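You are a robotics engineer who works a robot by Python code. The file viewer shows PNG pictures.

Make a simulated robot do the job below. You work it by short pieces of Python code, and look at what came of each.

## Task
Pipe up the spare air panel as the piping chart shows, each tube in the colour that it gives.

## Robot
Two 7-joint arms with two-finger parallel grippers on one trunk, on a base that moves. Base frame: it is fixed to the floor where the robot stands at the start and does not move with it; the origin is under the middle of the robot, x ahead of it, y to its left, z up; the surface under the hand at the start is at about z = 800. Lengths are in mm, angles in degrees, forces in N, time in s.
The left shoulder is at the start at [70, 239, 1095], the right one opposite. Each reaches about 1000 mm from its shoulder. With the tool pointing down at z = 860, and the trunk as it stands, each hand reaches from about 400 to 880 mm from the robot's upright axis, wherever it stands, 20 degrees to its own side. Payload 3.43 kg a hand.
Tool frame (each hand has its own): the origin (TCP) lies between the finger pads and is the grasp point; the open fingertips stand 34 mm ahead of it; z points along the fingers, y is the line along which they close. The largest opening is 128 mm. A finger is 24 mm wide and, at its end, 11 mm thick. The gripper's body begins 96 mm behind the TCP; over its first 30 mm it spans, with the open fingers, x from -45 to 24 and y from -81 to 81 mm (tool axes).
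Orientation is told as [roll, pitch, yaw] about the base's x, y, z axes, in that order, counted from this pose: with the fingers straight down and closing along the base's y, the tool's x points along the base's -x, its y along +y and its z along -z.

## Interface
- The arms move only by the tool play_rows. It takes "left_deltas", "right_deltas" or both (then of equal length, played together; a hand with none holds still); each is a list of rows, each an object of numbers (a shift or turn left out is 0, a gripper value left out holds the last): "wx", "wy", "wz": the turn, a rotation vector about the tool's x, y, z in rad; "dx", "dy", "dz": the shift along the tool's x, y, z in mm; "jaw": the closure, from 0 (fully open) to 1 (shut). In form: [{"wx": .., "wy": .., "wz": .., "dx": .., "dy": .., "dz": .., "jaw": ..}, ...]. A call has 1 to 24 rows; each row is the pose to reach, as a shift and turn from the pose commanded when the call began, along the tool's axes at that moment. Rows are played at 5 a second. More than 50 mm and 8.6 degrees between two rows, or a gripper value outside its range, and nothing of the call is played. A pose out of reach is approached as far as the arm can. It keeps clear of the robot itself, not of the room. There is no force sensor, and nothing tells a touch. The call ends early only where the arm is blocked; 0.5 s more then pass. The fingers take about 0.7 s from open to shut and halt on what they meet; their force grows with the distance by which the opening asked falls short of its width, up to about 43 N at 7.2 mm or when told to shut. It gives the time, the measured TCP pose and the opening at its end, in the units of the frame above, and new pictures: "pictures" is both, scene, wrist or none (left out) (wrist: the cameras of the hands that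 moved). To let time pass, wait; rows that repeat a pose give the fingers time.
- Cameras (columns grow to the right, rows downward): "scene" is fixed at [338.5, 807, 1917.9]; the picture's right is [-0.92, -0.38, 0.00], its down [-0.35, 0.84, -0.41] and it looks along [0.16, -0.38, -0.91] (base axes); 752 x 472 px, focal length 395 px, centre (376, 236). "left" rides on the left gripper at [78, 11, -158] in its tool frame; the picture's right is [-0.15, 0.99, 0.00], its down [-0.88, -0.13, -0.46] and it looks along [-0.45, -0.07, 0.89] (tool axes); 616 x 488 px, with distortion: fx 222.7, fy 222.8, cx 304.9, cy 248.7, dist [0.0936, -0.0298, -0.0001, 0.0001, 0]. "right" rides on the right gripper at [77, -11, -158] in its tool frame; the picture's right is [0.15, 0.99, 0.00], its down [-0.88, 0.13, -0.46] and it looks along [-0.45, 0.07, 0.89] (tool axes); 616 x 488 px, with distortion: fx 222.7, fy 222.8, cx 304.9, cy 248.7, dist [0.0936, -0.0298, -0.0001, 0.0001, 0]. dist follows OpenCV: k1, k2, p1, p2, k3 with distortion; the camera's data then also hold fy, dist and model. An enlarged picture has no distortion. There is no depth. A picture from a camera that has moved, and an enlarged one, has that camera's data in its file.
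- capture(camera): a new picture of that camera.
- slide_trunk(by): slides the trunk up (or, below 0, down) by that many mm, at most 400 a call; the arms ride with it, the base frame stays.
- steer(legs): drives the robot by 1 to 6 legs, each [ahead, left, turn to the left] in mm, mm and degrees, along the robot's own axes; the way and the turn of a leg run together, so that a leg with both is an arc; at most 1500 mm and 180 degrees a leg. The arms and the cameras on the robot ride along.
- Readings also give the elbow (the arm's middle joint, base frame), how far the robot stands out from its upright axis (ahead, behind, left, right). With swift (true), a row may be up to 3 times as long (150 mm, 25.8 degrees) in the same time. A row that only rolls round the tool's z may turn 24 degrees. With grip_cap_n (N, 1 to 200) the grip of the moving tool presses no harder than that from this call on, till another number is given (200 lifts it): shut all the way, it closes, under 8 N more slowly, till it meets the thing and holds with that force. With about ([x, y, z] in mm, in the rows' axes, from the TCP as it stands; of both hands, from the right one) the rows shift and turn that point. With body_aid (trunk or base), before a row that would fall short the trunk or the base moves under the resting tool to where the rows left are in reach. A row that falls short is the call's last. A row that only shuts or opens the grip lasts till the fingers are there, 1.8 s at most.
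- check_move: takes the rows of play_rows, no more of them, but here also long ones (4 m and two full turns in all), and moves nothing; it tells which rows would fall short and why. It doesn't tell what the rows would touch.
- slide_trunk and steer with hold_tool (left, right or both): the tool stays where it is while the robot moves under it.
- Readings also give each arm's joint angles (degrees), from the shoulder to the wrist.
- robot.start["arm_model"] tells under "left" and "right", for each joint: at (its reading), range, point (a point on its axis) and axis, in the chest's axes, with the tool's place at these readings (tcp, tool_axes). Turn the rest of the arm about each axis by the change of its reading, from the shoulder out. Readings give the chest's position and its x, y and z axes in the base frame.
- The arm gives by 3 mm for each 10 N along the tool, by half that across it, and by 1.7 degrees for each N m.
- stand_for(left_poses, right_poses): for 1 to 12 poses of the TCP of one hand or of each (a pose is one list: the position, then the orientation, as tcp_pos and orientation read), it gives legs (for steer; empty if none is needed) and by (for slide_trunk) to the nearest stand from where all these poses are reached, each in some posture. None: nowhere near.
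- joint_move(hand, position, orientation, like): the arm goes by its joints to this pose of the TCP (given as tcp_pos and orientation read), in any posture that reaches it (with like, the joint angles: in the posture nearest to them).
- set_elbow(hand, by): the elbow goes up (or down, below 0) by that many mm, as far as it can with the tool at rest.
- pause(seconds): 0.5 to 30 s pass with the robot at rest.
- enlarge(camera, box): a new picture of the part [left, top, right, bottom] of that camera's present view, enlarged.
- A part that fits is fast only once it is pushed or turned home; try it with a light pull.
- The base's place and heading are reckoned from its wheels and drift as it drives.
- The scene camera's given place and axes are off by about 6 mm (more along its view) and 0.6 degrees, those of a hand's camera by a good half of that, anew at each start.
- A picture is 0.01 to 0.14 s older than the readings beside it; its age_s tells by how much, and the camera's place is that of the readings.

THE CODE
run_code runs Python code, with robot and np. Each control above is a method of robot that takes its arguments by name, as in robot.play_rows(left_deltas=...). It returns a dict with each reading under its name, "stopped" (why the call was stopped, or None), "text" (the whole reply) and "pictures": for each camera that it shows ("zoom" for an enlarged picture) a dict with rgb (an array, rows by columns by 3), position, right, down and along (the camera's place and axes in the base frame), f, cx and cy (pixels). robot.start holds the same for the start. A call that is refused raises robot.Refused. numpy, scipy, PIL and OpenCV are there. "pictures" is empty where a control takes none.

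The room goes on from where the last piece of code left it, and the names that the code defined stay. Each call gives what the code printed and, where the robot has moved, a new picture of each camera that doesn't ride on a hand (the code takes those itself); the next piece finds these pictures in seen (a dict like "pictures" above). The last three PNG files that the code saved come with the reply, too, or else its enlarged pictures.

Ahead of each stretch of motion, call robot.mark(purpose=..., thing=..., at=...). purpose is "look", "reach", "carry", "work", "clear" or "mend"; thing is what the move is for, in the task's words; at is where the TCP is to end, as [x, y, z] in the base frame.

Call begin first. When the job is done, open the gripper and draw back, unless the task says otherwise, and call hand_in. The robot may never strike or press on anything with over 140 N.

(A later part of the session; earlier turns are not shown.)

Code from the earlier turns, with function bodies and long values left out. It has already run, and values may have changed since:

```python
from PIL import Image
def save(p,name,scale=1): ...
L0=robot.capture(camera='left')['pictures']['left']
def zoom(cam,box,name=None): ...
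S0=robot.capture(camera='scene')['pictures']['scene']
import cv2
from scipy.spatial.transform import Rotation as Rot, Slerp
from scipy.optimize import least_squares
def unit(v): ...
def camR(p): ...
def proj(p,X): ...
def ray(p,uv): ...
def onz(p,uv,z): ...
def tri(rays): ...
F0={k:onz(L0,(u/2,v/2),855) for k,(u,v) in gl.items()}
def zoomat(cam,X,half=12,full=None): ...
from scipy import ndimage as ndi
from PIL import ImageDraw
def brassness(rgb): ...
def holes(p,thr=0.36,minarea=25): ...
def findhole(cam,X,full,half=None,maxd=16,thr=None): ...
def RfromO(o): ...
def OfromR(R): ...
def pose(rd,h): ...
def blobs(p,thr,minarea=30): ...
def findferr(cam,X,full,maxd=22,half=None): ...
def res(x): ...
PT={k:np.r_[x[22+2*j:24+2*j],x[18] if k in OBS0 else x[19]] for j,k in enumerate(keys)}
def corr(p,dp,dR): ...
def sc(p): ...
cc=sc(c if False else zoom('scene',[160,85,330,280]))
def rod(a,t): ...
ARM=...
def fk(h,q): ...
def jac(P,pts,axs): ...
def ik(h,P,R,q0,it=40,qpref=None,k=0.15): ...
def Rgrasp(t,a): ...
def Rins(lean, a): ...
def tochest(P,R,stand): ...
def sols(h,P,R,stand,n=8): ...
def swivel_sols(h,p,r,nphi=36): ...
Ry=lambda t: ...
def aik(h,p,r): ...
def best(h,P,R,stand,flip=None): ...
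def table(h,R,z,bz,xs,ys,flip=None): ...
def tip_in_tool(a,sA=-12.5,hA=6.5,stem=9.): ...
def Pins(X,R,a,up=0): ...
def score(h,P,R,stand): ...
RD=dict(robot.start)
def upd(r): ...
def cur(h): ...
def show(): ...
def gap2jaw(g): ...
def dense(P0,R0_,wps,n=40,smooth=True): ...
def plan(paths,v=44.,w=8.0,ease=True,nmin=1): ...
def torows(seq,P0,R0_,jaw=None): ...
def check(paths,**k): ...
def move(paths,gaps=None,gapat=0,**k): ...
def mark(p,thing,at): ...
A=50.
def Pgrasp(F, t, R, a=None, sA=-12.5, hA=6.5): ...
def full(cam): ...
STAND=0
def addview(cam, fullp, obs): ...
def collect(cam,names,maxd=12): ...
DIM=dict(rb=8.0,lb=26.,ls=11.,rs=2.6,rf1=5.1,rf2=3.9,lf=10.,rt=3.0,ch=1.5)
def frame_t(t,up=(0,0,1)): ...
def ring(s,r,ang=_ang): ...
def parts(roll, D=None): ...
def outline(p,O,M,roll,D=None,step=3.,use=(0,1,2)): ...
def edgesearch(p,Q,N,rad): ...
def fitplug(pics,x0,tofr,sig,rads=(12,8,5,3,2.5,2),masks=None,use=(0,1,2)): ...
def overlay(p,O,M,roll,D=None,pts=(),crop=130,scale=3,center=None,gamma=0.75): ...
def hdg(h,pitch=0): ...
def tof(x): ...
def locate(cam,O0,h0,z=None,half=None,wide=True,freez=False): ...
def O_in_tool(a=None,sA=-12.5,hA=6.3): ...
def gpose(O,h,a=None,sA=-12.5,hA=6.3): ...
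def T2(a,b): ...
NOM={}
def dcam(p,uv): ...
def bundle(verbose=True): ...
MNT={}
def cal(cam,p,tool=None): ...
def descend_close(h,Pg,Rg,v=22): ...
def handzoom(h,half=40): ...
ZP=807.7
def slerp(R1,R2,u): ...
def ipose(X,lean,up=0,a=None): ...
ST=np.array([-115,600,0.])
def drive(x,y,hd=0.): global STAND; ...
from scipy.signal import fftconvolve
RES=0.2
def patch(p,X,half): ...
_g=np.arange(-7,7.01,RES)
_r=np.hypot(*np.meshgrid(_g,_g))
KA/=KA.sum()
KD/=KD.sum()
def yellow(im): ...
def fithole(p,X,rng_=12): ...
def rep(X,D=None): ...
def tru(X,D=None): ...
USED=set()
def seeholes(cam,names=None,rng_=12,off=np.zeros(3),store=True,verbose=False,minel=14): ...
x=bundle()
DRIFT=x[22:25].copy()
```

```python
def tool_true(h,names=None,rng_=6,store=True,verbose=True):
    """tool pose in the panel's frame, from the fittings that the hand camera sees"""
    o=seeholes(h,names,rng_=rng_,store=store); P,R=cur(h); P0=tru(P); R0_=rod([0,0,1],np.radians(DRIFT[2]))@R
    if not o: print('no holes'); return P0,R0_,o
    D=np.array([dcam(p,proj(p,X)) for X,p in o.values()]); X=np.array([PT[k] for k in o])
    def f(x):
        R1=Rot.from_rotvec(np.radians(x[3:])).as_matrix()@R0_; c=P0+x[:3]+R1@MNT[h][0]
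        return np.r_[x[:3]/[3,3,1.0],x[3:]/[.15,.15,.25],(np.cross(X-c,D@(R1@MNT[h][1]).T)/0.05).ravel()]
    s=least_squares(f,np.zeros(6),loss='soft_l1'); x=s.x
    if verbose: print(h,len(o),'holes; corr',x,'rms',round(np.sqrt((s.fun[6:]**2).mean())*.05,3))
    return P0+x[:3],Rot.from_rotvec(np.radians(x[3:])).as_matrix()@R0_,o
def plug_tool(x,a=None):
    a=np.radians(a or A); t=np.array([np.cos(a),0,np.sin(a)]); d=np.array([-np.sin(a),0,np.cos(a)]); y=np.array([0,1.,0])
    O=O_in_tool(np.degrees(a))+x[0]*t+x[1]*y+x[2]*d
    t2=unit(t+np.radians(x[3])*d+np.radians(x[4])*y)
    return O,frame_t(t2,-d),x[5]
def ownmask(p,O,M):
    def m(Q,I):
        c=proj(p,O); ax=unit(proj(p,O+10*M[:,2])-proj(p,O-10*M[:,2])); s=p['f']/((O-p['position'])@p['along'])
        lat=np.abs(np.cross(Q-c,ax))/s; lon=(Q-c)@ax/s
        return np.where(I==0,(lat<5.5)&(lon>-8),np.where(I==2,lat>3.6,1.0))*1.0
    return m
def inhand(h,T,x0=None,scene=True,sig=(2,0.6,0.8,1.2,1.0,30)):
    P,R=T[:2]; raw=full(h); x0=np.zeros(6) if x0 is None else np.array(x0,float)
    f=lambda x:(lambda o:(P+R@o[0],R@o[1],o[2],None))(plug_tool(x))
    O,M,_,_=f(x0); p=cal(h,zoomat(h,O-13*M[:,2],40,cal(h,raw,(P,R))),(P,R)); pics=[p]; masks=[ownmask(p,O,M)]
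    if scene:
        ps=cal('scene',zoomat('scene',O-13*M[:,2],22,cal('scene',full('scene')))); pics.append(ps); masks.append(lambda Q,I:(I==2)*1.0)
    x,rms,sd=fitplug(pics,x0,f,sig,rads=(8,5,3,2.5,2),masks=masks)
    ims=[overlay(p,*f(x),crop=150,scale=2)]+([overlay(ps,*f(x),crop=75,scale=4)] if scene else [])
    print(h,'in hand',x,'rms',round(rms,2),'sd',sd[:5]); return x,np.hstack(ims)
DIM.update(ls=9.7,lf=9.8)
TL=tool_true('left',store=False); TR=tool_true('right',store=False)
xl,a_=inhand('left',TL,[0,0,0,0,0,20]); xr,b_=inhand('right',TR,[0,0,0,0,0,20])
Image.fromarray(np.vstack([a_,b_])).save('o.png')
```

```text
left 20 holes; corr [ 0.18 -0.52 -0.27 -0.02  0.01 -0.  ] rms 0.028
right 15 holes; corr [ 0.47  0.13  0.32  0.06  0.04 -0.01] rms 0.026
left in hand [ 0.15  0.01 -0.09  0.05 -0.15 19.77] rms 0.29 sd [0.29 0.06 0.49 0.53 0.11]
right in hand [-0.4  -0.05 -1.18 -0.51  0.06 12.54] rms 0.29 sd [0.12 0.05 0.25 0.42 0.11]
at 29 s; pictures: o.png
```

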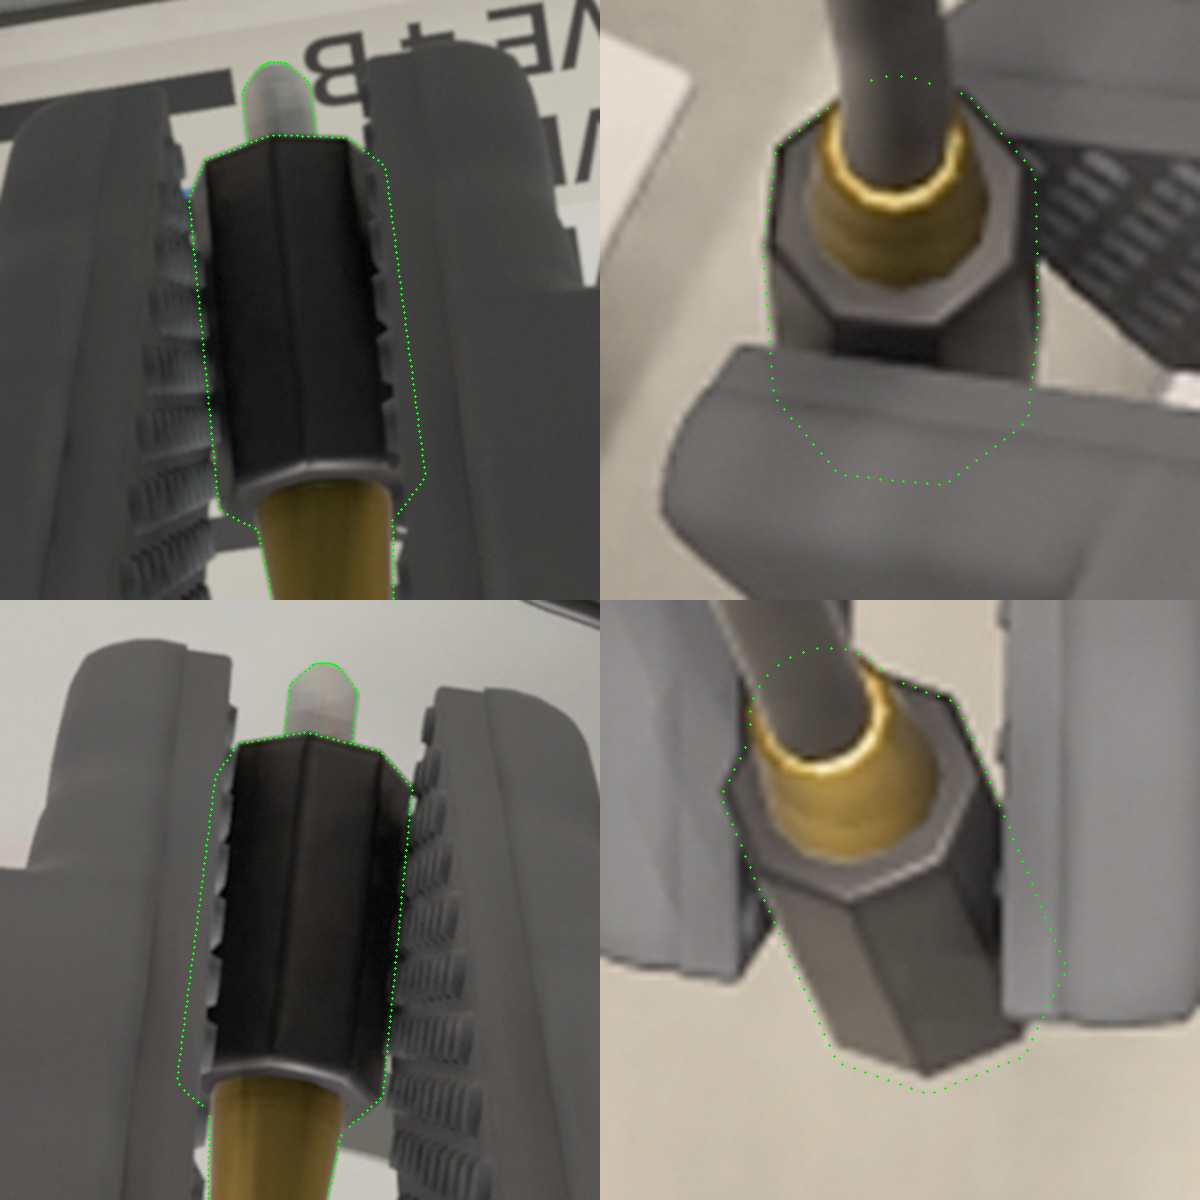

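```python
IH={'left':xl,'right':xr}
def target(h,port,lean,up):
    """true-frame tool pose that puts the held plug upright with its front face 'up' above the port"""
    O,M,_=plug_tool(IH[h]); R=Rins(lean,A); t=R@M[:,2]; ax=np.cross(t,[0,0,-1.]); R=Rot.from_rotvec(ax).as_matrix()@R
    return PT[port]+[0,0,up]-R@O,R
def torep(h,T,Pt,Rt):
    """turn a true-frame target into the reported frame, given the true pose T now"""
    P,R=cur(h); Q=R@T[1].T
    return P+Q@(Pt-T[0]),Q@Rt
paths={'left':[torep('left',TL,*target('left','1B',172,17))],'right':[torep('right',TR,*target('right','KI',-75,17))]}
r=check(paths)
def measure(h,port,scene=True):
    T=tool_true(h); x,im=inhand(h,T,IH[h],scene=scene,sig=(1,0.4,0.5,0.8,0.6,20))
    O,M,_=plug_tool(x); Ow=T[0]+T[1]@O; t=T[1]@M[:,2]; tip=Ow+DIM['ls']*t
    print('  tip-port',tip-PT[port],'face up',round(Ow[2]-PT[port][2],2),'tilt',np.degrees(t[:2]))
    return T,x,im
if 'every row' in r['text']:
    mark('carry','black tube to VALVE 1 B and KICKER IN',paths['left'][0][0])
    move(paths,v=35); show()
    TL,xl,a_=measure('left','1B'); TR,xr,b_=measure('right','KI')
    Image.fromarray(np.vstack([a_,b_])).save('o.png')
    Image.fromarray(np.hstack([handzoom('left',50)['rgb'],handzoom('right',50)['rgb']])).save('hz.png')
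```

```text
5 rows: every row is in reach
off left [ 0.59 -0.61 -2.01] [ 0.2  -0.06 -0.13]
left [432.3, 543.6, 910.6] [0.5, -40.0, -8.4] gap 13.4 q [114.5, 6.5, -113.0, 124.2, 60.1, -75.2, 117.6] elbow [345.6, 856.8, 1252.6]
right [647.9, 485.7, 912.2] [0.0, -40.4, 105.1] gap 13.4 q [77.7, 16.7, -48.8, 45.2, 94.7, -99.7, -76.7] elbow [364.9, 258.5, 1018.8]
base [-120.3, 596.1, 0.0] chest [-114.6, 593.8, 1087.9] t 31.1
left 16 holes; corr [-0.73 -0.03  1.45 -0.03 -0.11  0.06] rms 0.024
left in hand [ 0.02  0.1  -0.27 -0.31 -0.26 18.82] rms 0.37 sd [0.23 0.07 0.39 0.53 0.14]
  tip-port [-0.37  0.13  7.21] face up 16.91 tilt [-0.17  0.14]
right 12 holes; corr [ 0.57  0.99 -0.51 -0.09 -0.04 -0.02] rms 0.028
right in hand [-0.54 -0.14 -1.45 -0.6  -0.07 12.9 ] rms 0.26 sd [0.16 0.06 0.28 0.42 0.12]
  tip-port [ 0.67 -0.22  7.49] face up 17.18 tilt [ 0.17 -0.27]
at 31 s; pictures: scene, o.png, hz.png
```

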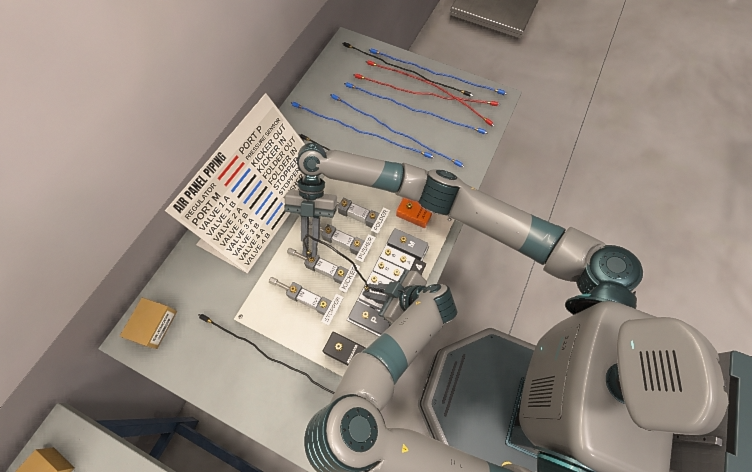

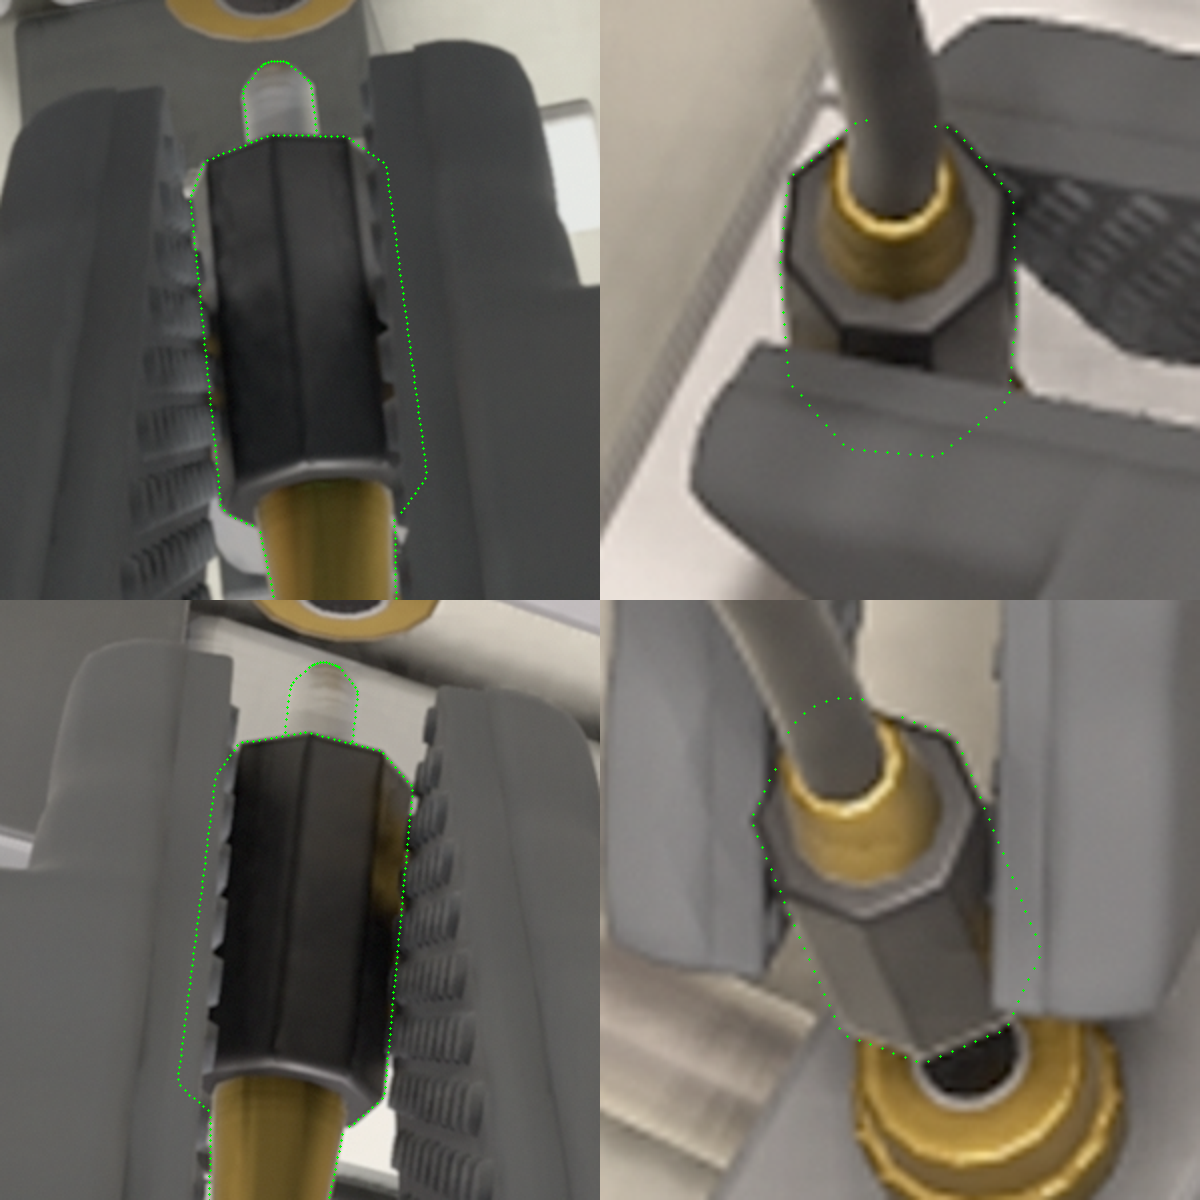

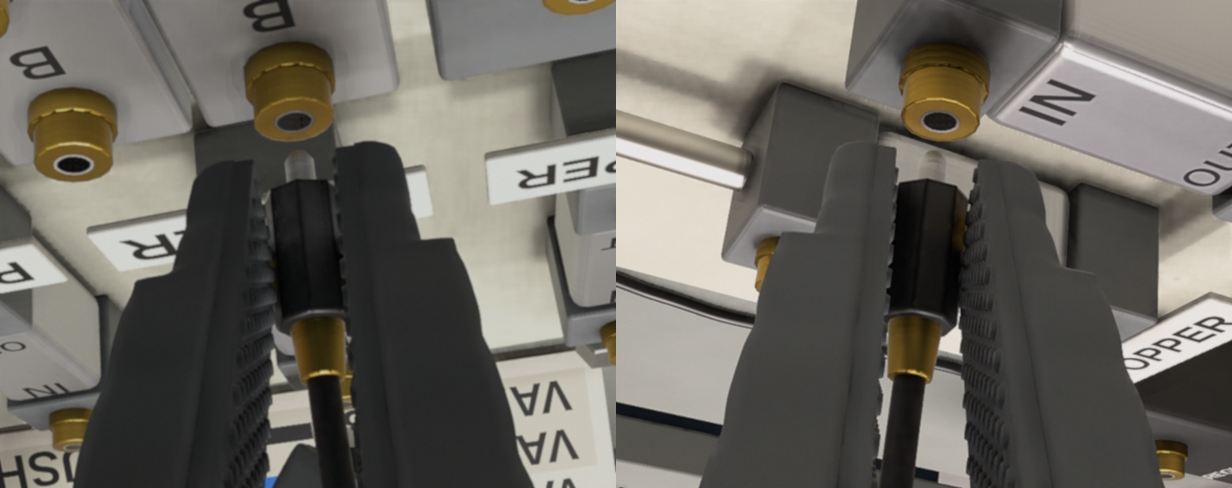

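```python
IH={'left':xl,'right':xr}
def shifts(h,T,ds,jaw=None):
    """rows of pure shifts (true-frame vectors, from the present pose)"""
    rows=[]
    for i,d in enumerate(ds):
        v=T[1].T@np.array(d,float); r=dict(dx=float(v[0]),dy=float(v[1]),dz=float(v[2]))
        if jaw is not None and jaw[i] is not None: r['jaw']=jaw[i]
        rows.append(r)
    return rows
def tiperr(h,T,port):
    O,M,_=plug_tool(IH[h]); Ow=T[0]+T[1]@O; tip=Ow+DIM['ls']*(T[1]@M[:,2]); return (tip-PT[port])[:2],Ow[2]-PT[port][2]
def pushrows(h,T,port,over):
    e,up=tiperr(h,T,port); zs=[11.5,8,4,0,-over/2,-over]
    return shifts(h,T,[[-e[0],-e[1],z-up] for z in zs])
USED|={'1B'}
mark('work','black tube into VALVE 1 B',cur('left')[0]+[0,0,-19])
r=upd(robot.play_rows(left_deltas=pushrows('left',TL,'1B',2.0))); show()
TL,xl,a_=measure('left','1B')
Image.fromarray(a_).save('o.png'); save(handzoom('left',40),'hz.png',1.5)
```

```text
left [432.2, 543.5, 899.1] [0.1, -40.7, -7.9] gap 13.4 q [112.7, 6.1, -113.9, 124.4, 57.3, -75.9, 119.2] elbow [350.0, 851.8, 1243.1]
right [648.3, 486.6, 911.3] [0.0, -40.4, 105.1] gap 13.4 q [77.6, 16.6, -48.8, 45.1, 94.7, -99.6, -76.7] elbow [365.1, 254.6, 1019.3]
base [-120.3, 596.1, 0.0] chest [-114.7, 594.3, 1088.0] t 32.8
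left 15 holes; corr [-0.44  0.06 -0.3   0.02 -0.08 -0.06] rms 0.032
left in hand [-0.08  0.23 -0.51 -0.05 -0.03 21.2 ] rms 0.37 sd [0.24 0.08 0.4  0.66 0.16]
  tip-port [ 0.08  0.12 -5.65] face up 4.04 tilt [ 0.73 -0.03]
at 33 s; pictures: scene, o.png, hz.png
```

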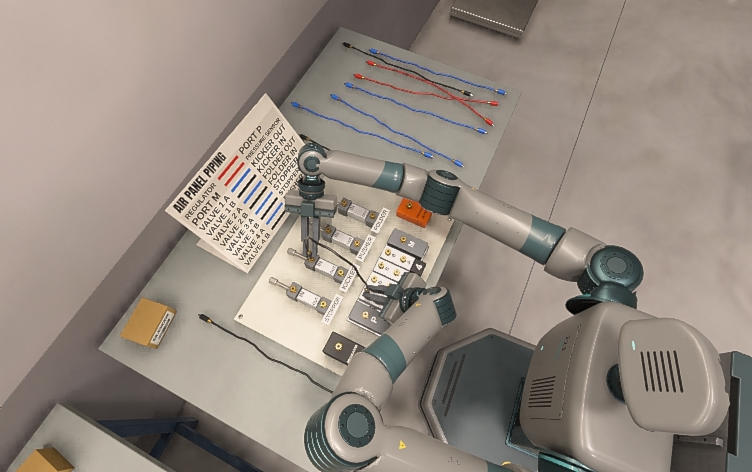

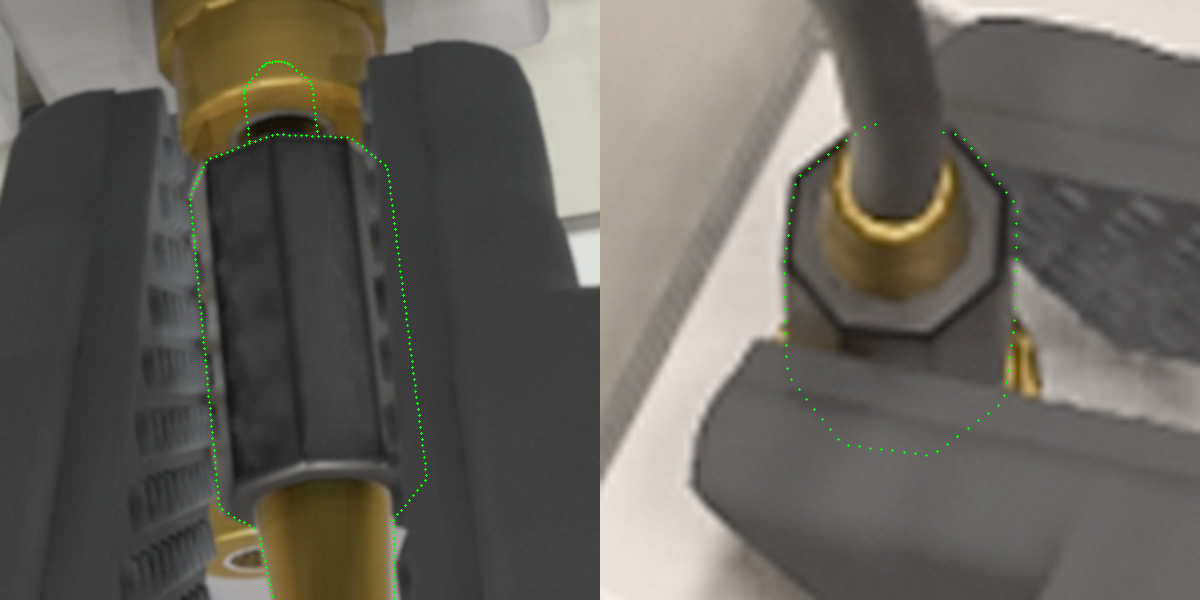

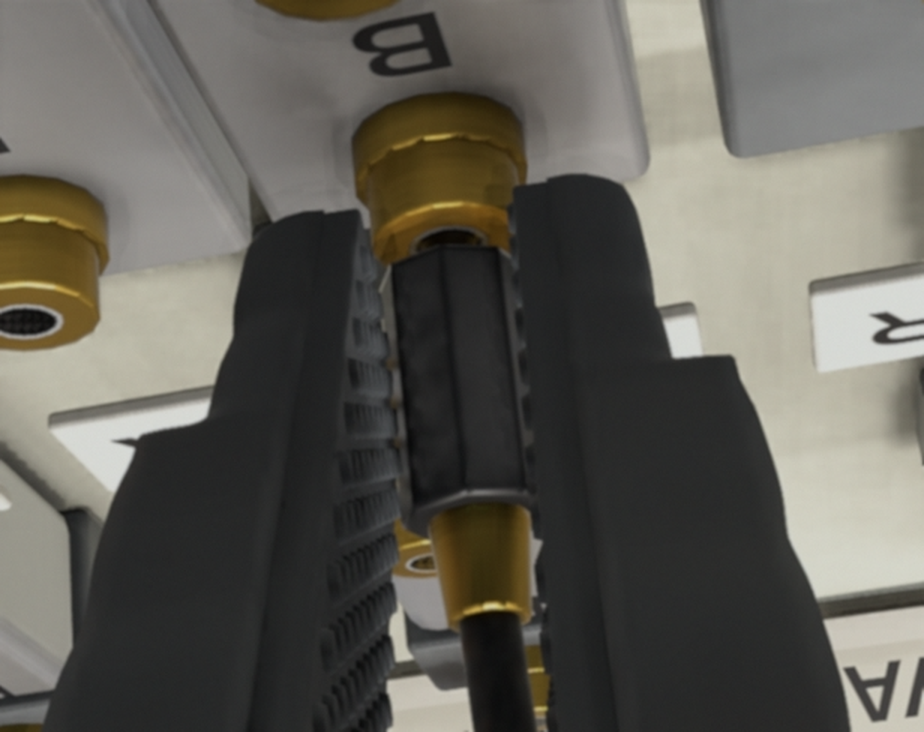

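```python
r=upd(robot.play_rows(left_deltas=shifts('left',TL,[[0,0,-2.5],[0,0,-5]]))); show()
def depth(h,port):
    T=tool_true(h,store=False,verbose=False); e,up=tiperr(h,T,port); print(h,port,'xy',e,'face up',round(up,2)); return T,up
TL,up=depth('left','1B')
save(handzoom('left',40),'hz.png',1.5)
```

```text
left [432.2, 543.3, 893.9] [0.0, -40.8, -7.9] gap 13.4 q [112.5, 5.8, -114.8, 124.4, 56.5, -75.6, 120.0] elbow [354.1, 850.8, 1239.8]
right [647.9, 486.6, 911.8] [-0.1, -40.4, 105.1] gap 13.4 q [77.5, 16.6, -48.8, 45.2, 94.6, -99.5, -76.8] elbow [364.4, 256.6, 1019.6]
base [-120.3, 596.1, 0.0] chest [-115.7, 594.5, 1090.6] t 33.6
left 1B xy [ 0.3  -0.06] face up -0.24
at 34 s; pictures: scene, hz.png
```

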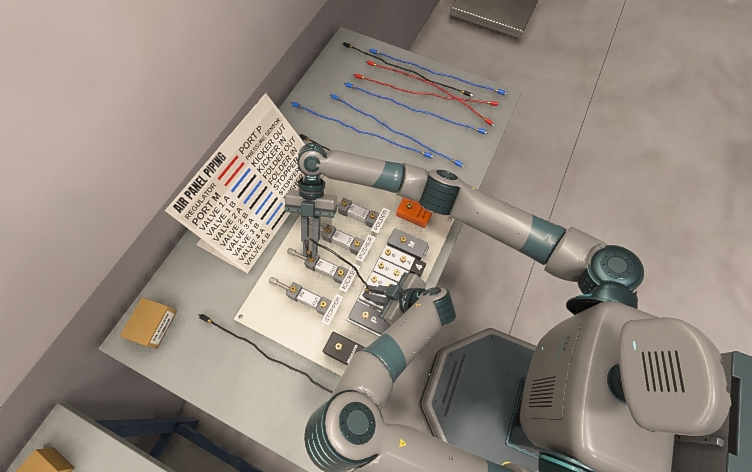

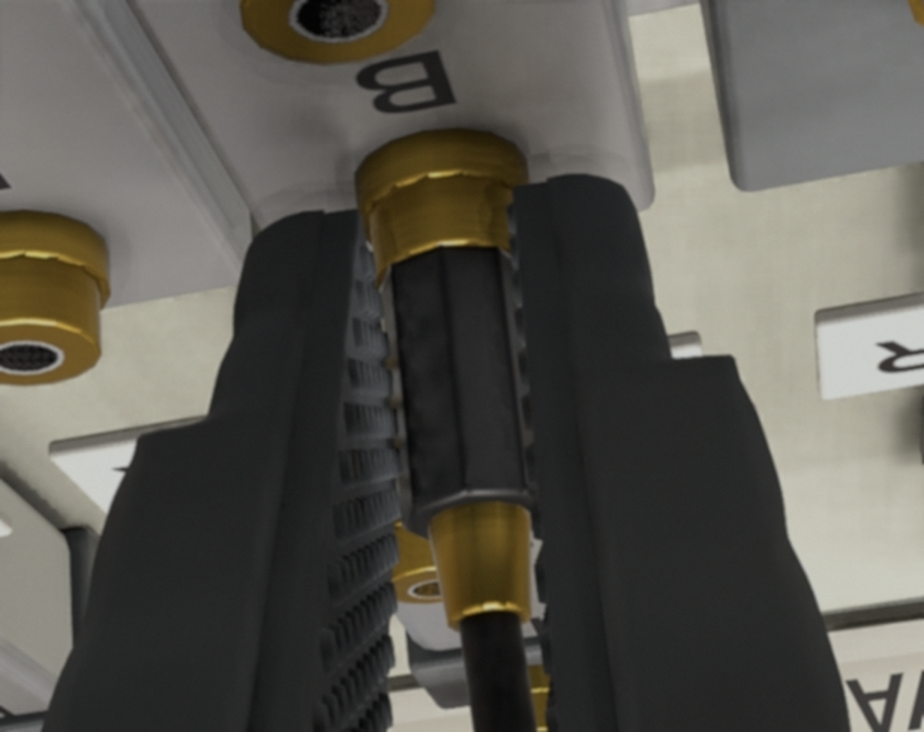

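```python
def pushrows(h,T,port,over):
    e,up=tiperr(h,T,port); zs=[11.5,7.5,2.5,-over*.35,-over*.75,-over]
    return shifts(h,T,[[-e[0],-e[1],z-up] for z in zs])
TR,up=depth('right','KI'); USED|={'KI'}
mark('work','black tube into KICKER IN',cur('right')[0]+[0,0,-17])
r=upd(robot.play_rows(left_deltas=shifts('left',TL,[[0,0,z] for z in(2,4,6,7.5,9,10)]),right_deltas=pushrows('right',TR,'KI',8.0))); show()
TL,up=depth('left','1B'); TR,up=depth('right','KI')
Image.fromarray(np.hstack([handzoom('left',40)['rgb'],handzoom('right',40)['rgb']])).save('hz.png')
```

```text
right KI xy [-0.16  0.02] face up 17.81
left [432.8, 542.9, 895.7] [0.1, -39.7, -8.2] gap 13.4 q [112.6, 6.1, -114.5, 123.9, 57.7, -74.9, 118.7] elbow [353.0, 850.8, 1241.5]
right [647.9, 487.9, 893.3] [-0.2, -41.5, 105.5] gap 13.4 q [76.0, 16.5, -48.3, 44.3, 94.6, -98.7, -78.7] elbow [361.7, 258.9, 1008.9]
base [-120.3, 596.1, 0.0] chest [-115.2, 594.3, 1090.4] t 34.9
left 1B xy [ 0.18 -0.03] face up -0.17
right KI xy [-0.    0.57] face up -0.24
at 35 s; pictures: scene, hz.png
```

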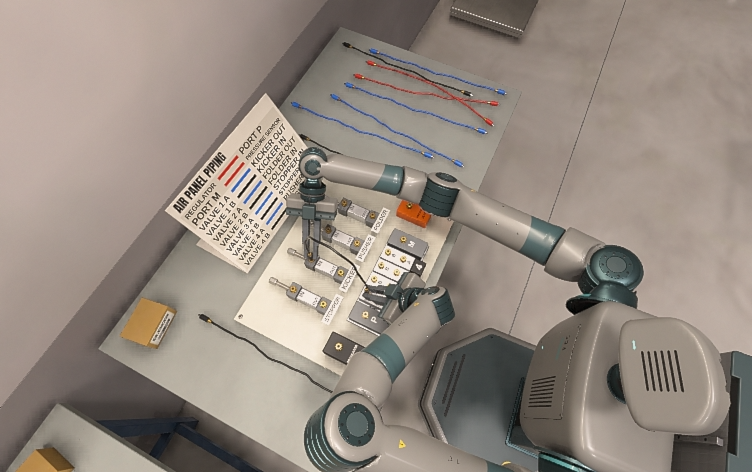

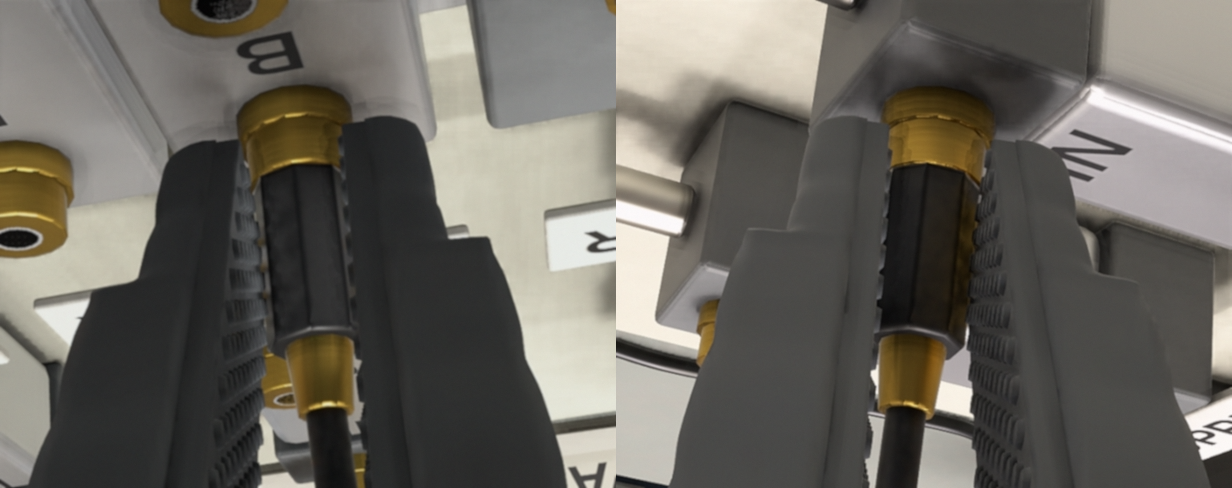

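```python
mark('work','black tube into KICKER IN',cur('right')[0])
r=upd(robot.play_rows(right_deltas=shifts('right',TR,[[0,0,6],[0,0,11]])))
TR,up=depth('right','KI')
for uv in[(60,403),(170,471),(0,445)]: print('table2',onz(cal('scene',S0),uv,800))
for uv in[(190,420),(260,471),(150,470)]: print('blue frame at z=300 / 100',onz(cal('scene',S0),uv,300),onz(cal('scene',S0),uv,100))
l0=cal('left',L0,pose(robot.start,'left'))
for uv in[(1165/2,718/2),(1231/2,712/2),(1231/2,475/2)]: print(onz(l0,uv,800),onz(l0,uv,200))
Image.fromarray(np.hstack([full('left')['rgb'],full('right')['rgb']])).resize((1848,732),Image.LANCZOS).save('lr.png')
save(zoom('scene',[250,190,430,330]),'s.png',1.5)
```

```text
right KI xy [-0.09  0.52] face up -0.3
table2 [1085.48 1109.3   800.  ]
table2 [ 735.57 1128.05  800.  ]
table2 [1156.84 1243.62  800.  ]
blue frame at z=300 / 100 [ 942.28 1105.05  300.  ] [1017.62 1141.66  100.  ]
blue frame at z=300 / 100 [ 623.17 1148.5   300.  ] [ 659.02 1190.49  100.  ]
blue frame at z=300 / 100 [ 982.42 1295.53  300.  ] [1062.73 1355.72  100.  ]
[1090.04 1137.74  800.  ] [1996.12 2035.68  200.  ]
[1092.15 1229.55  800.  ] [2000.91 2244.46  200.  ]
[ 689.32 1063.44  800.  ] [1084.79 1866.71  200.  ]
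at 36 s; pictures: scene, lr.png, s.png
```

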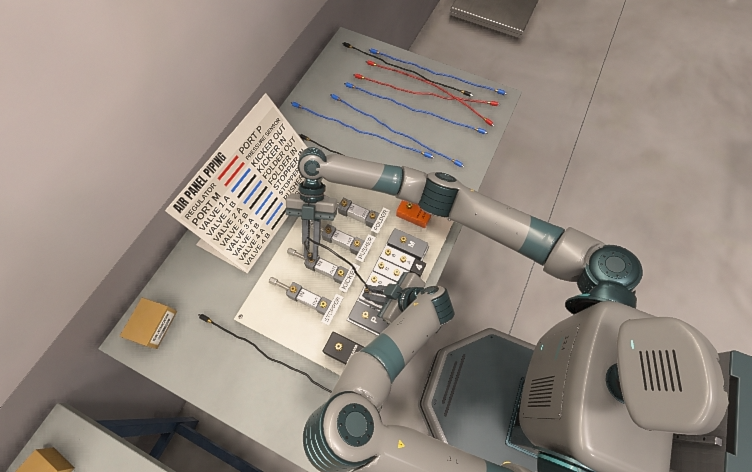

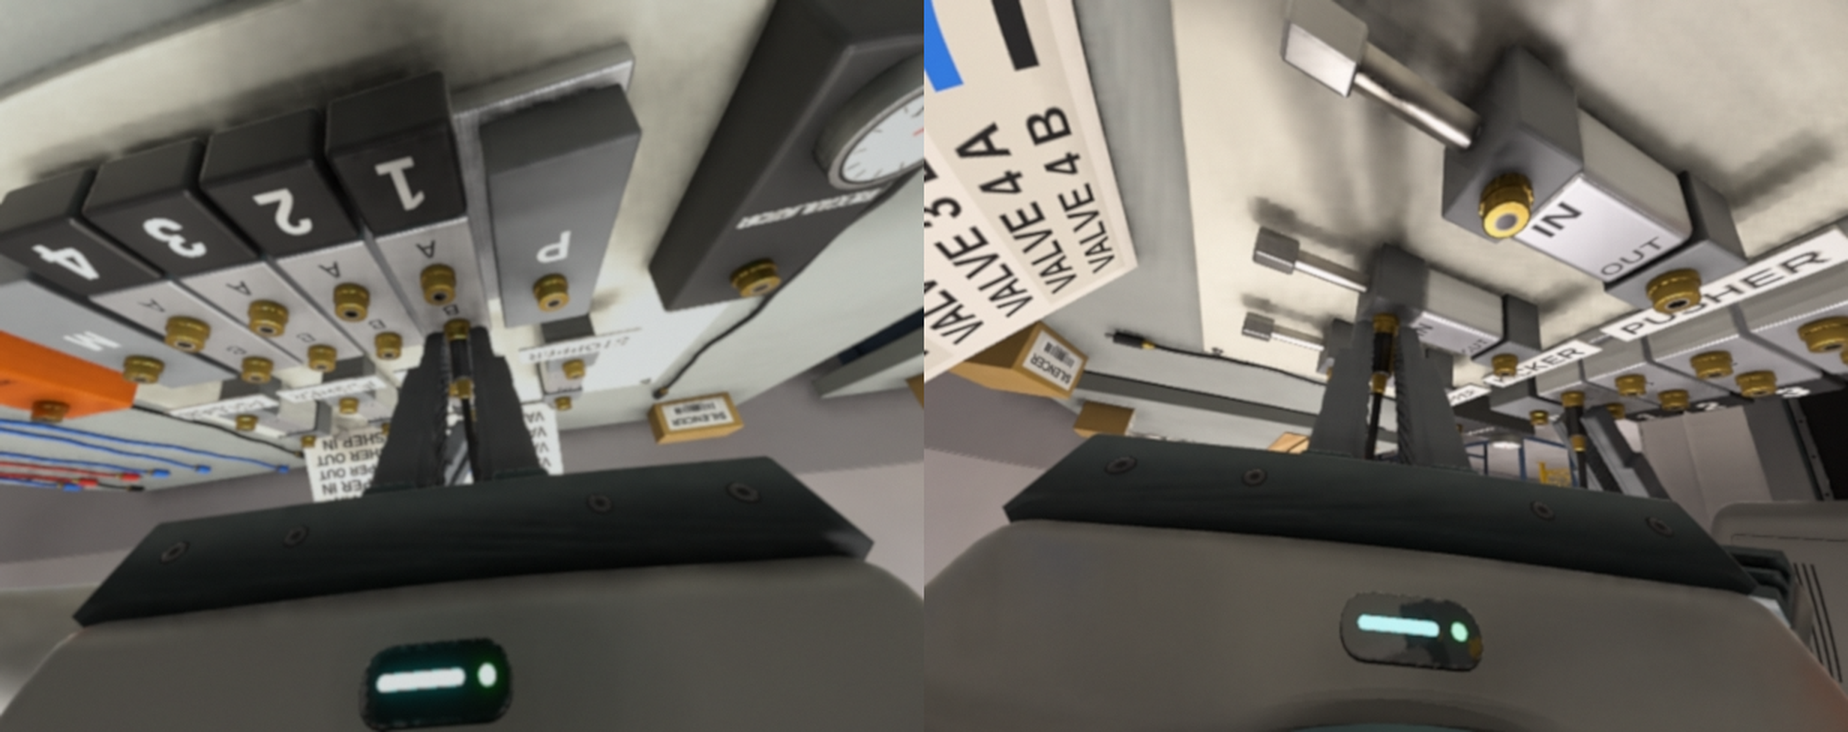

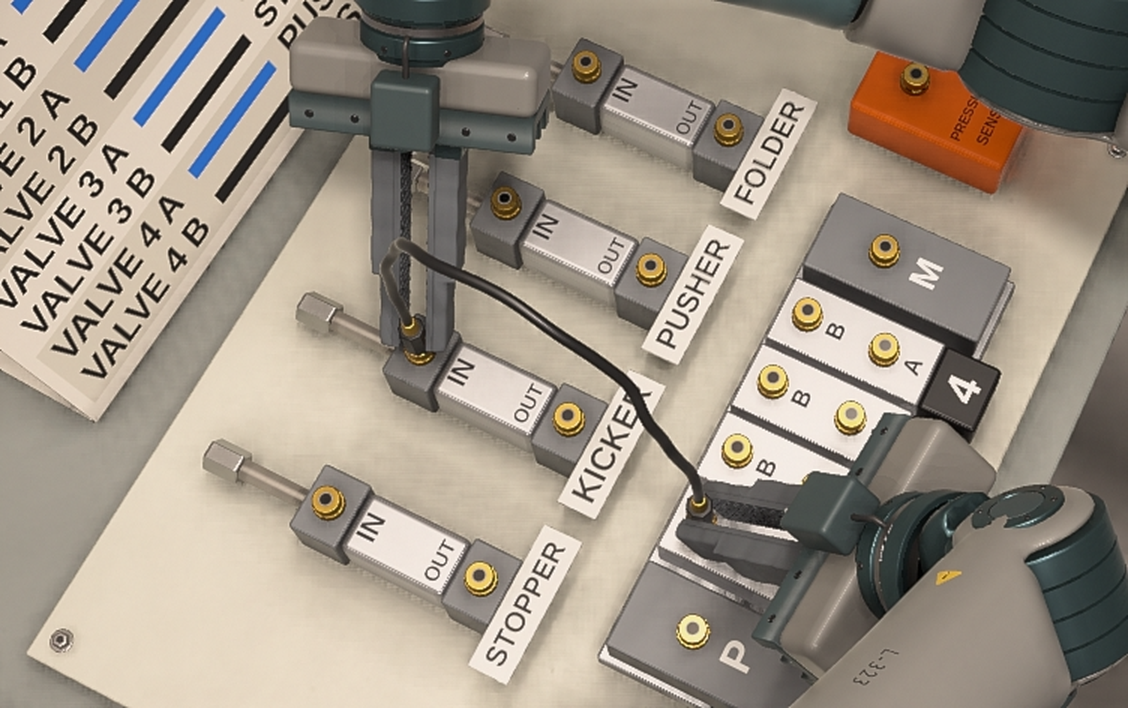

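```python
def chestT(stand):
    return np.array([stand[0]+5,stand[1]-2,1088+stand[2]]),rod([0,0,1],np.radians(stand[3]))
def stand_now():
    b=RD['robot x, y, heading']; return np.array([b[0],b[1],RD['chest position'][2]-1088,b[2]])
def follow(h,q,seq,stand,kn=0.02):
    C,Q=chestT(stand); m=ARM[h]; q=np.array(q,float); out=[]; mid=m['rng'].mean(1); hw=(m['rng'][:,1]-m['rng'][:,0])/2
    for P,R in seq:
        p_,r_=Q.T@(P-C),Q.T@R
        for n in range(6):
            p,r,pts,axs=fk(h,q); e=np.r_[(p_-p)/300,Rot.from_matrix(r_@r.T).as_rotvec()]; J=jac(p,pts,axs)
            Ji=J.T@np.linalg.inv(J@J.T+1e-3*np.eye(6)); dq=Ji@e
            u=(q-mid)/hw; dq+=(np.eye(7)-Ji@J)@(-u**7*4)*kn*(n<4)
            q=np.clip(q+np.degrees(dq),m['rng'][:,0],m['rng'][:,1])
        p,r,_,_=fk(h,q); out.append((q.copy(),np.linalg.norm(p-p_)))
    return out
def seqof(P0,R0_,wps,n=8):
    P,R=dense(P0,R0_,wps); i=np.linspace(0,len(P)-1,n*len(wps)+1).astype(int)[1:]; M=R.as_matrix(); return [(P[j],M[j]) for j in i]
def spheres(h,q,stand,gap=30):
    C,Q=chestT(stand); p,r,pts,axs=fk(h,q); S=[]
    for u in np.linspace(0,1,8): S.append((pts[1]*(1-u)+pts[3]*u,62,'upper'))
    S.append((pts[3],78,'elbow'))
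    for u in np.linspace(0,1,8): S.append((pts[3]*(1-u)+pts[5]*u,55-10*u,'fore'))
    S.append((pts[5],58,'wrist'))
    for z in(-200,-165): S.append((p+r@[0,0,z],42,'flange'))
    for y in(-60,-30,0,30,60): S.append((p+r@[0,y,-120],30,'body'))
    S.append((p+r@[-32,0,-112],20,'body')); S.append((p+r@(NOM[h][0]+[5,0,-12]),27,'cam'))
    for z in(-80,-55,-30,-5,20):
        for s_ in(-1,1): S.append((p+r@[0,s_*(gap/2+(9 if z<-10 else 5)),z],13,'finger'))
    return np.array([C+Q@s[0] for s in S]),np.array([s[1] for s in S]),[s[2] for s in S]
def arch(A_,B_,L=470.):
    """planar elastica between two upright plugs (points: ferrule tops)"""
    from scipy.optimize import minimize
    d=np.linalg.norm((B_-A_)[:2]); n=24; s=(np.arange(n)+.5)/n
    th=lambda c:np.pi/2-np.pi*s+c[0]*np.sin(2*np.pi*s)+c[1]*np.sin(4*np.pi*s)
    r=minimize(lambda c:(np.diff(th(c))**2).sum(),[0,0],constraints={'type':'eq','fun':lambda c:(np.cos(th(c)).sum()*L/n-d)/100})
    t=th(r.x); u=np.r_[0,np.cumsum(np.cos(t))]*L/n; z=np.r_[0,np.cumsum(np.sin(t))]*L/n
    e=unit(np.r_[(B_-A_)[:2],0]); return A_+u[:,None]*e+z[:,None]*[0,0,1]+(B_[2]-A_[2])*np.linspace(0,1,n+1)[:,None]*[0,0,1]
ARCH={}
def addarch(a,b): ARCH[a+'-'+b]=np.vstack([[PT[a]+[0,0,15]],arch(PT[a]+[0,0,36],PT[b]+[0,0,36]),[PT[b]+[0,0,15]]])
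addarch('1B','KI'); print(ARCH['1B-KI'][:,2].max())
ps=cal('scene',zoom('scene',[250,190,430,330])); im=Image.fromarray(ps['rgb']); dr=ImageDraw.Draw(im)
for u,v in proj(ps,ARCH['1B-KI']): dr.ellipse([u-2,v-2,u+2,v+2],fill=(0,255,0))
c0=cal('scene',cc if False else zoom('scene',[160,85,330,280]))
fr_,fl_,bl_=[onz(c0,uv,801) for uv in((565,203),(383,456),(259,386))]
for z in(1060,1080,1100): print(z,onz(c0,(183,303),z),onz(c0,(427,20),z),'mid',(fl_+bl_)/2)
print(fr_,fl_,bl_)
im.save('s.png')
# how well does a min-norm model predict the elbow?
q=[123.4,67.7,-88.3,110.0,114.6,-115.3,48.2]; Rl=Rgrasp([-1,0],50)
print(follow('left',q,seqof(*pose(robot.start,'left'),[(np.array([385,117,966.]),Rl),(np.array([347,47,891.]),Rl)]),(0,0,5,0))[-1],[96.6, 22.0, -106.1, 110.5, 141.4, -82.2, 77.1])
q=[85.0, -8.6, -100.6, 56.6, 41.0, -86.8, -78.1]; R2=RfromO([-0.2,50.3,150.3])
print(follow('right',q,seqof(np.array([815.3,56,831.5]),R2,[(np.array([800,61,901.]),R2),(np.array([769,-110,1065.]),RfromO([0,-40,105]))]),(0,0,0,0))[-1],[92.5, 13.2, -49.6, 35.4, 98.3, -107.9, -73.6])
q=[116.8, 41.7, -106.9, 134.6, 115.0, -78.0, 86.4]; R2=RfromO([0,10,0])
print(follow('left',q,seqof(np.array([384,174,935.]),R2,[(np.array([419,160,965.]),R2),(np.array([552,-51,1067.]),RfromO([0,-40,-8]))]),(0,0,0,0))[-1],[128.1, 11.8, -102.5, 119.1, 79.9, -74.7, 102.5])
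```

```text
1085.8564694609443
1060 [ 969.49  597.46 1060.  ] [ 925.18  178.98 1060.  ] mid [911.25 604.5  801.  ]
1080 [ 954.63  602.41 1080.  ] [ 911.36  193.71 1080.  ] mid [911.25 604.5  801.  ]
1100 [ 939.77  607.36 1100.  ] [ 897.53  208.44 1100.  ] mid [911.25 604.5  801.  ]
[771.09 200.08 801.  ] [816.36 614.44 801.  ] [1006.14  594.56  801.  ]
(array([ 90.59,  23.54, -99.22, 110.14, 137.63, -86.9 ,  81.23]), np.float64(4.207072769807802e-08)) [96.6, 22.0, -106.1, 110.5, 141.4, -82.2, 77.1]
(array([  95.02,   13.06,  -60.35,   31.44,  107.15, -105.04,  -76.57]), np.float64(2.9931689172239874e-05)) [92.5, 13.2, -49.6, 35.4, 98.3, -107.9, -73.6]
(array([124.05,  12.81, -99.24, 118.69,  78.74, -78.46, 101.02]), np.float64(2.6508142447482643e-08)) [128.1, 11.8, -102.5, 119.1, 79.9, -74.7, 102.5]
at 36 s; pictures: s.png
```

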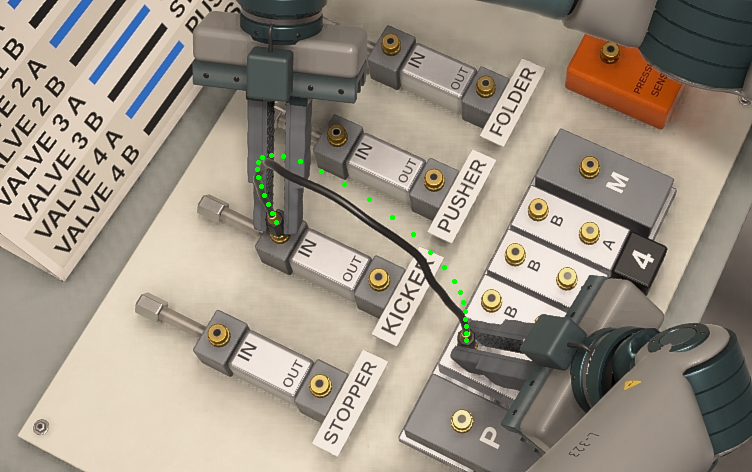

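```python
_rl,_rr=np.array([944,606,1095.]),np.array([901,204,1095.])
CHART=np.array([(fr_*(1-u)+fl_*u)*(1-v)+(_rr*(1-u)+_rl*u)*v for u in np.linspace(0,1,22) for v in np.linspace(0,1,16)])
def dens(a): return np.vstack([a,(a[1:]+a[:-1])/2])
def clearance(h,q,stand,gap=30,skip=()):
    C,r,n=spheres(h,q,stand,gap); out={}
    keep=np.array([k not in skip for k in n])
    for name,pts in list(ARCH.items())+[('chart',CHART)]:
        d=np.linalg.norm(C[:,None]-dens(pts)[None],axis=2).min(1)-r-3
        if name!='chart': d=np.where(keep,d,999)
        out[name]=(d.min(),n[d.argmin()])
    d=C[:,2]-r-np.where((C[:,0]>300-r)&(C[:,0]<780)&(C[:,1]>185-r)&(C[:,1]<770+r),864,800); d[np.array([k in('finger',) for k in n])]=999; d[C[:,0]<200]=999
    out['table']=(d.min(),n[d.argmin()]); return out
def mutual(ql,qr,stand):
    A_,ra,na=spheres('left',ql,stand);B_,rb,nb=spheres('right',qr,stand); d=np.linalg.norm(A_[:,None]-B_[None],axis=2)-ra[:,None]-rb[None]
    i,j=np.unravel_index(d.argmin(),d.shape); return d.min(),na[i]+'/'+nb[j]
def margin(h,q): rg=ARM[h]['rng']; m=np.minimum(q-rg[:,0],rg[:,1]-q); m[3]=min(q[3]-11,rg[3,1]-q[3]); return m.min(),int(m.argmin())+1
class Sim:
    def __init__(s):
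        s.stand=stand_now(); s.q={h:np.array(RD[h+'_joint angles']) for h in ARM}; s.T={}
        for h in ARM: P,R=cur(h); s.T[h]=(tru(P),R)
        s.stand[:2]=tru([*s.stand[:2],0])[:2]
    def copy(s):
        import copy; return copy.deepcopy(s)
    def report(s,name,qs,stands,skip=(),quiet=False):
        worst={}; 
        for i,st_ in enumerate(stands):
            for h in ARM:
                q,e=qs[h][i]
                for k,v in clearance(h,q,st_,skip=skip).items():
                    if (h,k) not in worst or v[0]<worst[h,k][0]: worst[h,k]=(v[0],v[1],i)
                m=margin(h,q)
                if (h,'lim') not in worst or m[0]<worst[h,'lim'][0]: worst[h,'lim']=(m[0],'j%d'%m[1],i)
                if e>3: worst[h,'SHORT']=(-e,'',i)
            m=mutual(qs['left'][i][0],qs['right'][i][0],st_)
            if ('both','') not in worst or m[0]<worst['both',''][0]: worst['both','']=(m[0],m[1],i)
        if not quiet: print(f'{name}:',' | '.join(f'{h[0]} {k} {v[0]:.0f} {v[1]}@{v[2]}' for (h,k),v in worst.items() if v[0]<(20 if k=='lim' else 45)), ' q',*[np.round(s.q[h]).astype(int) for h in ARM])
        return worst
    def move(s,paths,name='move',skip=(),quiet=False):
        n=len(next(iter(paths.values()))); qs={}
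        for h in ARM:
            if h in paths:
                qs[h]=follow(h,s.q[h],seqof(*s.T[h],paths[h]),s.stand); s.q[h]=qs[h][-1][0]; s.T[h]=(np.array(paths[h][-1][0],float),paths[h][-1][1])
            else: qs[h]=[(s.q[h],0)]*(8*n)
        return s.report(name,qs,[s.stand]*(8*n),skip,quiet)
    def go(s,x=None,y=None,z=None,name='drive',quiet=False):
        new=s.stand.copy()
        for i,v in enumerate((x,y,z)):
            if v is not None: new[i]=v
        d=(new-s.stand)[:3]; sts=[s.stand+(new-s.stand)*u for u in np.linspace(0,1,14)]
        for h in ARM: s.T[h]=(s.T[h][0]+d,s.T[h][1])
        s.stand=new; return s.report(name,{h:[(s.q[h],0)]*14 for h in ARM},sts,(),quiet)
for k,h0 in(('K4n',175.5),('K4f',-4)):
    O,h_,i_=locate('scene',PT[k]+31*hdg(h0),h0); print(k,O,h_,i_['g'])
OK4n,HK4n=PT['K4n']+31*hdg(175.5),175.5; OK4f,HK4f,_=locate('scene',PT['K4f']+31*hdg(-4),-4); OK4n[2]=ZP
def back(T,d,up=0): return (T[0]-T[1][:,2]*d+[0,0,up],T[1])
def lifted(O,h,dz=30,dp=25,a=None):
    P,R=gpose(O,h,a); R2=Rgrasp(hdg(h),(a or A)-dp); F=R.T@(O-31*hdg(h)-P)   # turn about the ferrule
    return O-31*hdg(h)+[0,0,dz]-R2@F,R2
def pre(O,h,dz=55,a=None): P,R=gpose(O,h,a); return P-12*hdg(h)+[0,0,dz],R
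for by,bz in((850,200),(920,150),(920,220),(980,130)):
    print('---',by,bz); s=Sim(); bx=-30; D=np.array([bx,by,bz])-s.stand[:3]
    s.go(z=bz,quiet=True)
    Lw=pre(OK4n,HK4n); Rw=pre(OK4f,HK4f)
    Lw=(Lw[0]+[60,60,220],slerp(Lw[1],RfromO([0,0,0]),.5)); Rw=(Rw[0]+[-20,-60,280],Rw[1])
    s.move({'left':[(Lw[0]-[D[0],D[1],0],Lw[1])],'right':[(Rw[0]-[D[0],D[1],0],Rw[1])]},'travel')
    s.go(bx,by)
    s.move({'left':[pre(OK4n,HK4n),gpose(OK4n,HK4n)]},'L grasp')
    s.move({'left':[lifted(OK4n,HK4n)]*2,'right':[pre(OK4f,HK4f,160),pre(OK4f,HK4f)]},'R pre')
    s.move({'right':[gpose(OK4f,HK4f)]},'R grasp')
```

```text
K4n [340.53 823.7  807.7 ] 166.61363404691852 10.4
K4f [870.66 775.88 807.7 ] -5.063264275214753 30.6
--- 850 200
travel: l 1B-KI 43 finger@0 | r 1B-KI 29 finger@0 | r lim 17 j6@0  q [ 102   19 -102  100  125  -87   74] [  90   25  -85   87   43  -76 -109]
drive:   q [ 102   19 -102  100  125  -87   74] [  90   25  -85   87   43  -76 -109]
L grasp: l table 16 body@15 | b  39 wrist/wrist@0  q [  67    5 -104   73  117  -91   61] [  90   25  -85   87   43  -76 -109]
R pre: l table 24 body@0 | r 1B-KI 12 elbow@15  q [  72   12 -103  100   95  -80   83] [ 69  12 -92  65  22 -58 -98]
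R grasp: r 1B-KI 6 elbow@5 | r table -4 body@7  q [  72   12 -103  100   95  -80   83] [ 64   8 -91  53  19 -50 -99]
--- 920 150
travel: l 1B-KI 26 finger@0 | r 1B-KI 19 finger@0 | r lim 16 j6@0  q [105  10 -97  92 129 -91  77] [  92   32  -82   89   48  -76 -116]
drive:   q [105  10 -97  92 129 -91  77] [  92   32  -82   89   48  -76 -116]
L grasp: l table 16 body@15 | b  39 wrist/wrist@0  q [  70   -2 -101   69  121  -94   65] [  92   32  -82   89   48  -76 -116]
R pre: l table 24 body@0 | r 1B-KI 2 elbow@15  q [  77    3 -100   96  101  -81   87] [  72   22  -90   75   26  -60 -102]
R grasp: r 1B-KI -8 elbow@7 | r table -4 body@7  q [  77    3 -100   96  101  -81   87] [  67   19  -90   66   22  -53 -102]
--- 920 220
travel: r 1B-KI 45 finger@0 | r lim 17 j6@0  q [  99   10 -100   93  123  -86   77] [  86   33  -83   90   42  -73 -113]
drive:   q [  99   10 -100   93  123  -86   77] [  86   33  -83   90   42  -73 -113]
L grasp: l table 16 body@15 | l lim 18 j2@15 | b  39 wrist/wrist@0  q [  63   -5 -102   59  116  -93   59] [  86   33  -83   90   42  -73 -113]
R pre: l table 24 body@0 | l lim 19 j2@0 | r 1B-KI 31 elbow@15 | b  39 wrist/fore@15  q [  69    2 -102   90   95  -80   83] [  66   19  -90   67   20  -54 -100]
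R grasp: r 1B-KI 27 elbow@4 | r table -4 body@7 | b  35 wrist/fore@7  q [  69    2 -102   90   95  -80   83] [  62   15  -89   55   17  -46 -101]
--- 980 130
travel: l 1B-KI 17 finger@0 | r 1B-KI 23 finger@0 | r lim 16 j6@0  q [105   2 -95  84 130 -93  78] [  93   38  -79   89   50  -74 -123]
drive:   q [105   2 -95  84 130 -93  78] [  93   38  -79   89   50  -74 -123]
L grasp: l table 16 body@15 | l lim 13 j2@15 | b  39 wrist/wrist@0  q [ 70 -10 -99  60 121 -96  66] [  93   38  -79   89   50  -74 -123]
R pre: l table 24 body@0 | l lim 14 j2@0 | r 1B-KI 10 elbow@15 | b  40 wrist/fore@15  q [ 78  -5 -99  88 104 -83  87] [  72   29  -88   79   28  -58 -106]
R grasp: l lim 18 j2@0 | r 1B-KI 2 elbow@7 | r table -4 body@7 | b  40 wrist/fore@0  q [ 78  -5 -99  88 104 -83  87] [  68   26  -89   70   25  -52 -105]
at 36 s; pictures: 564_zoom.png, 566_zoom.png, 568_zoom.png
```

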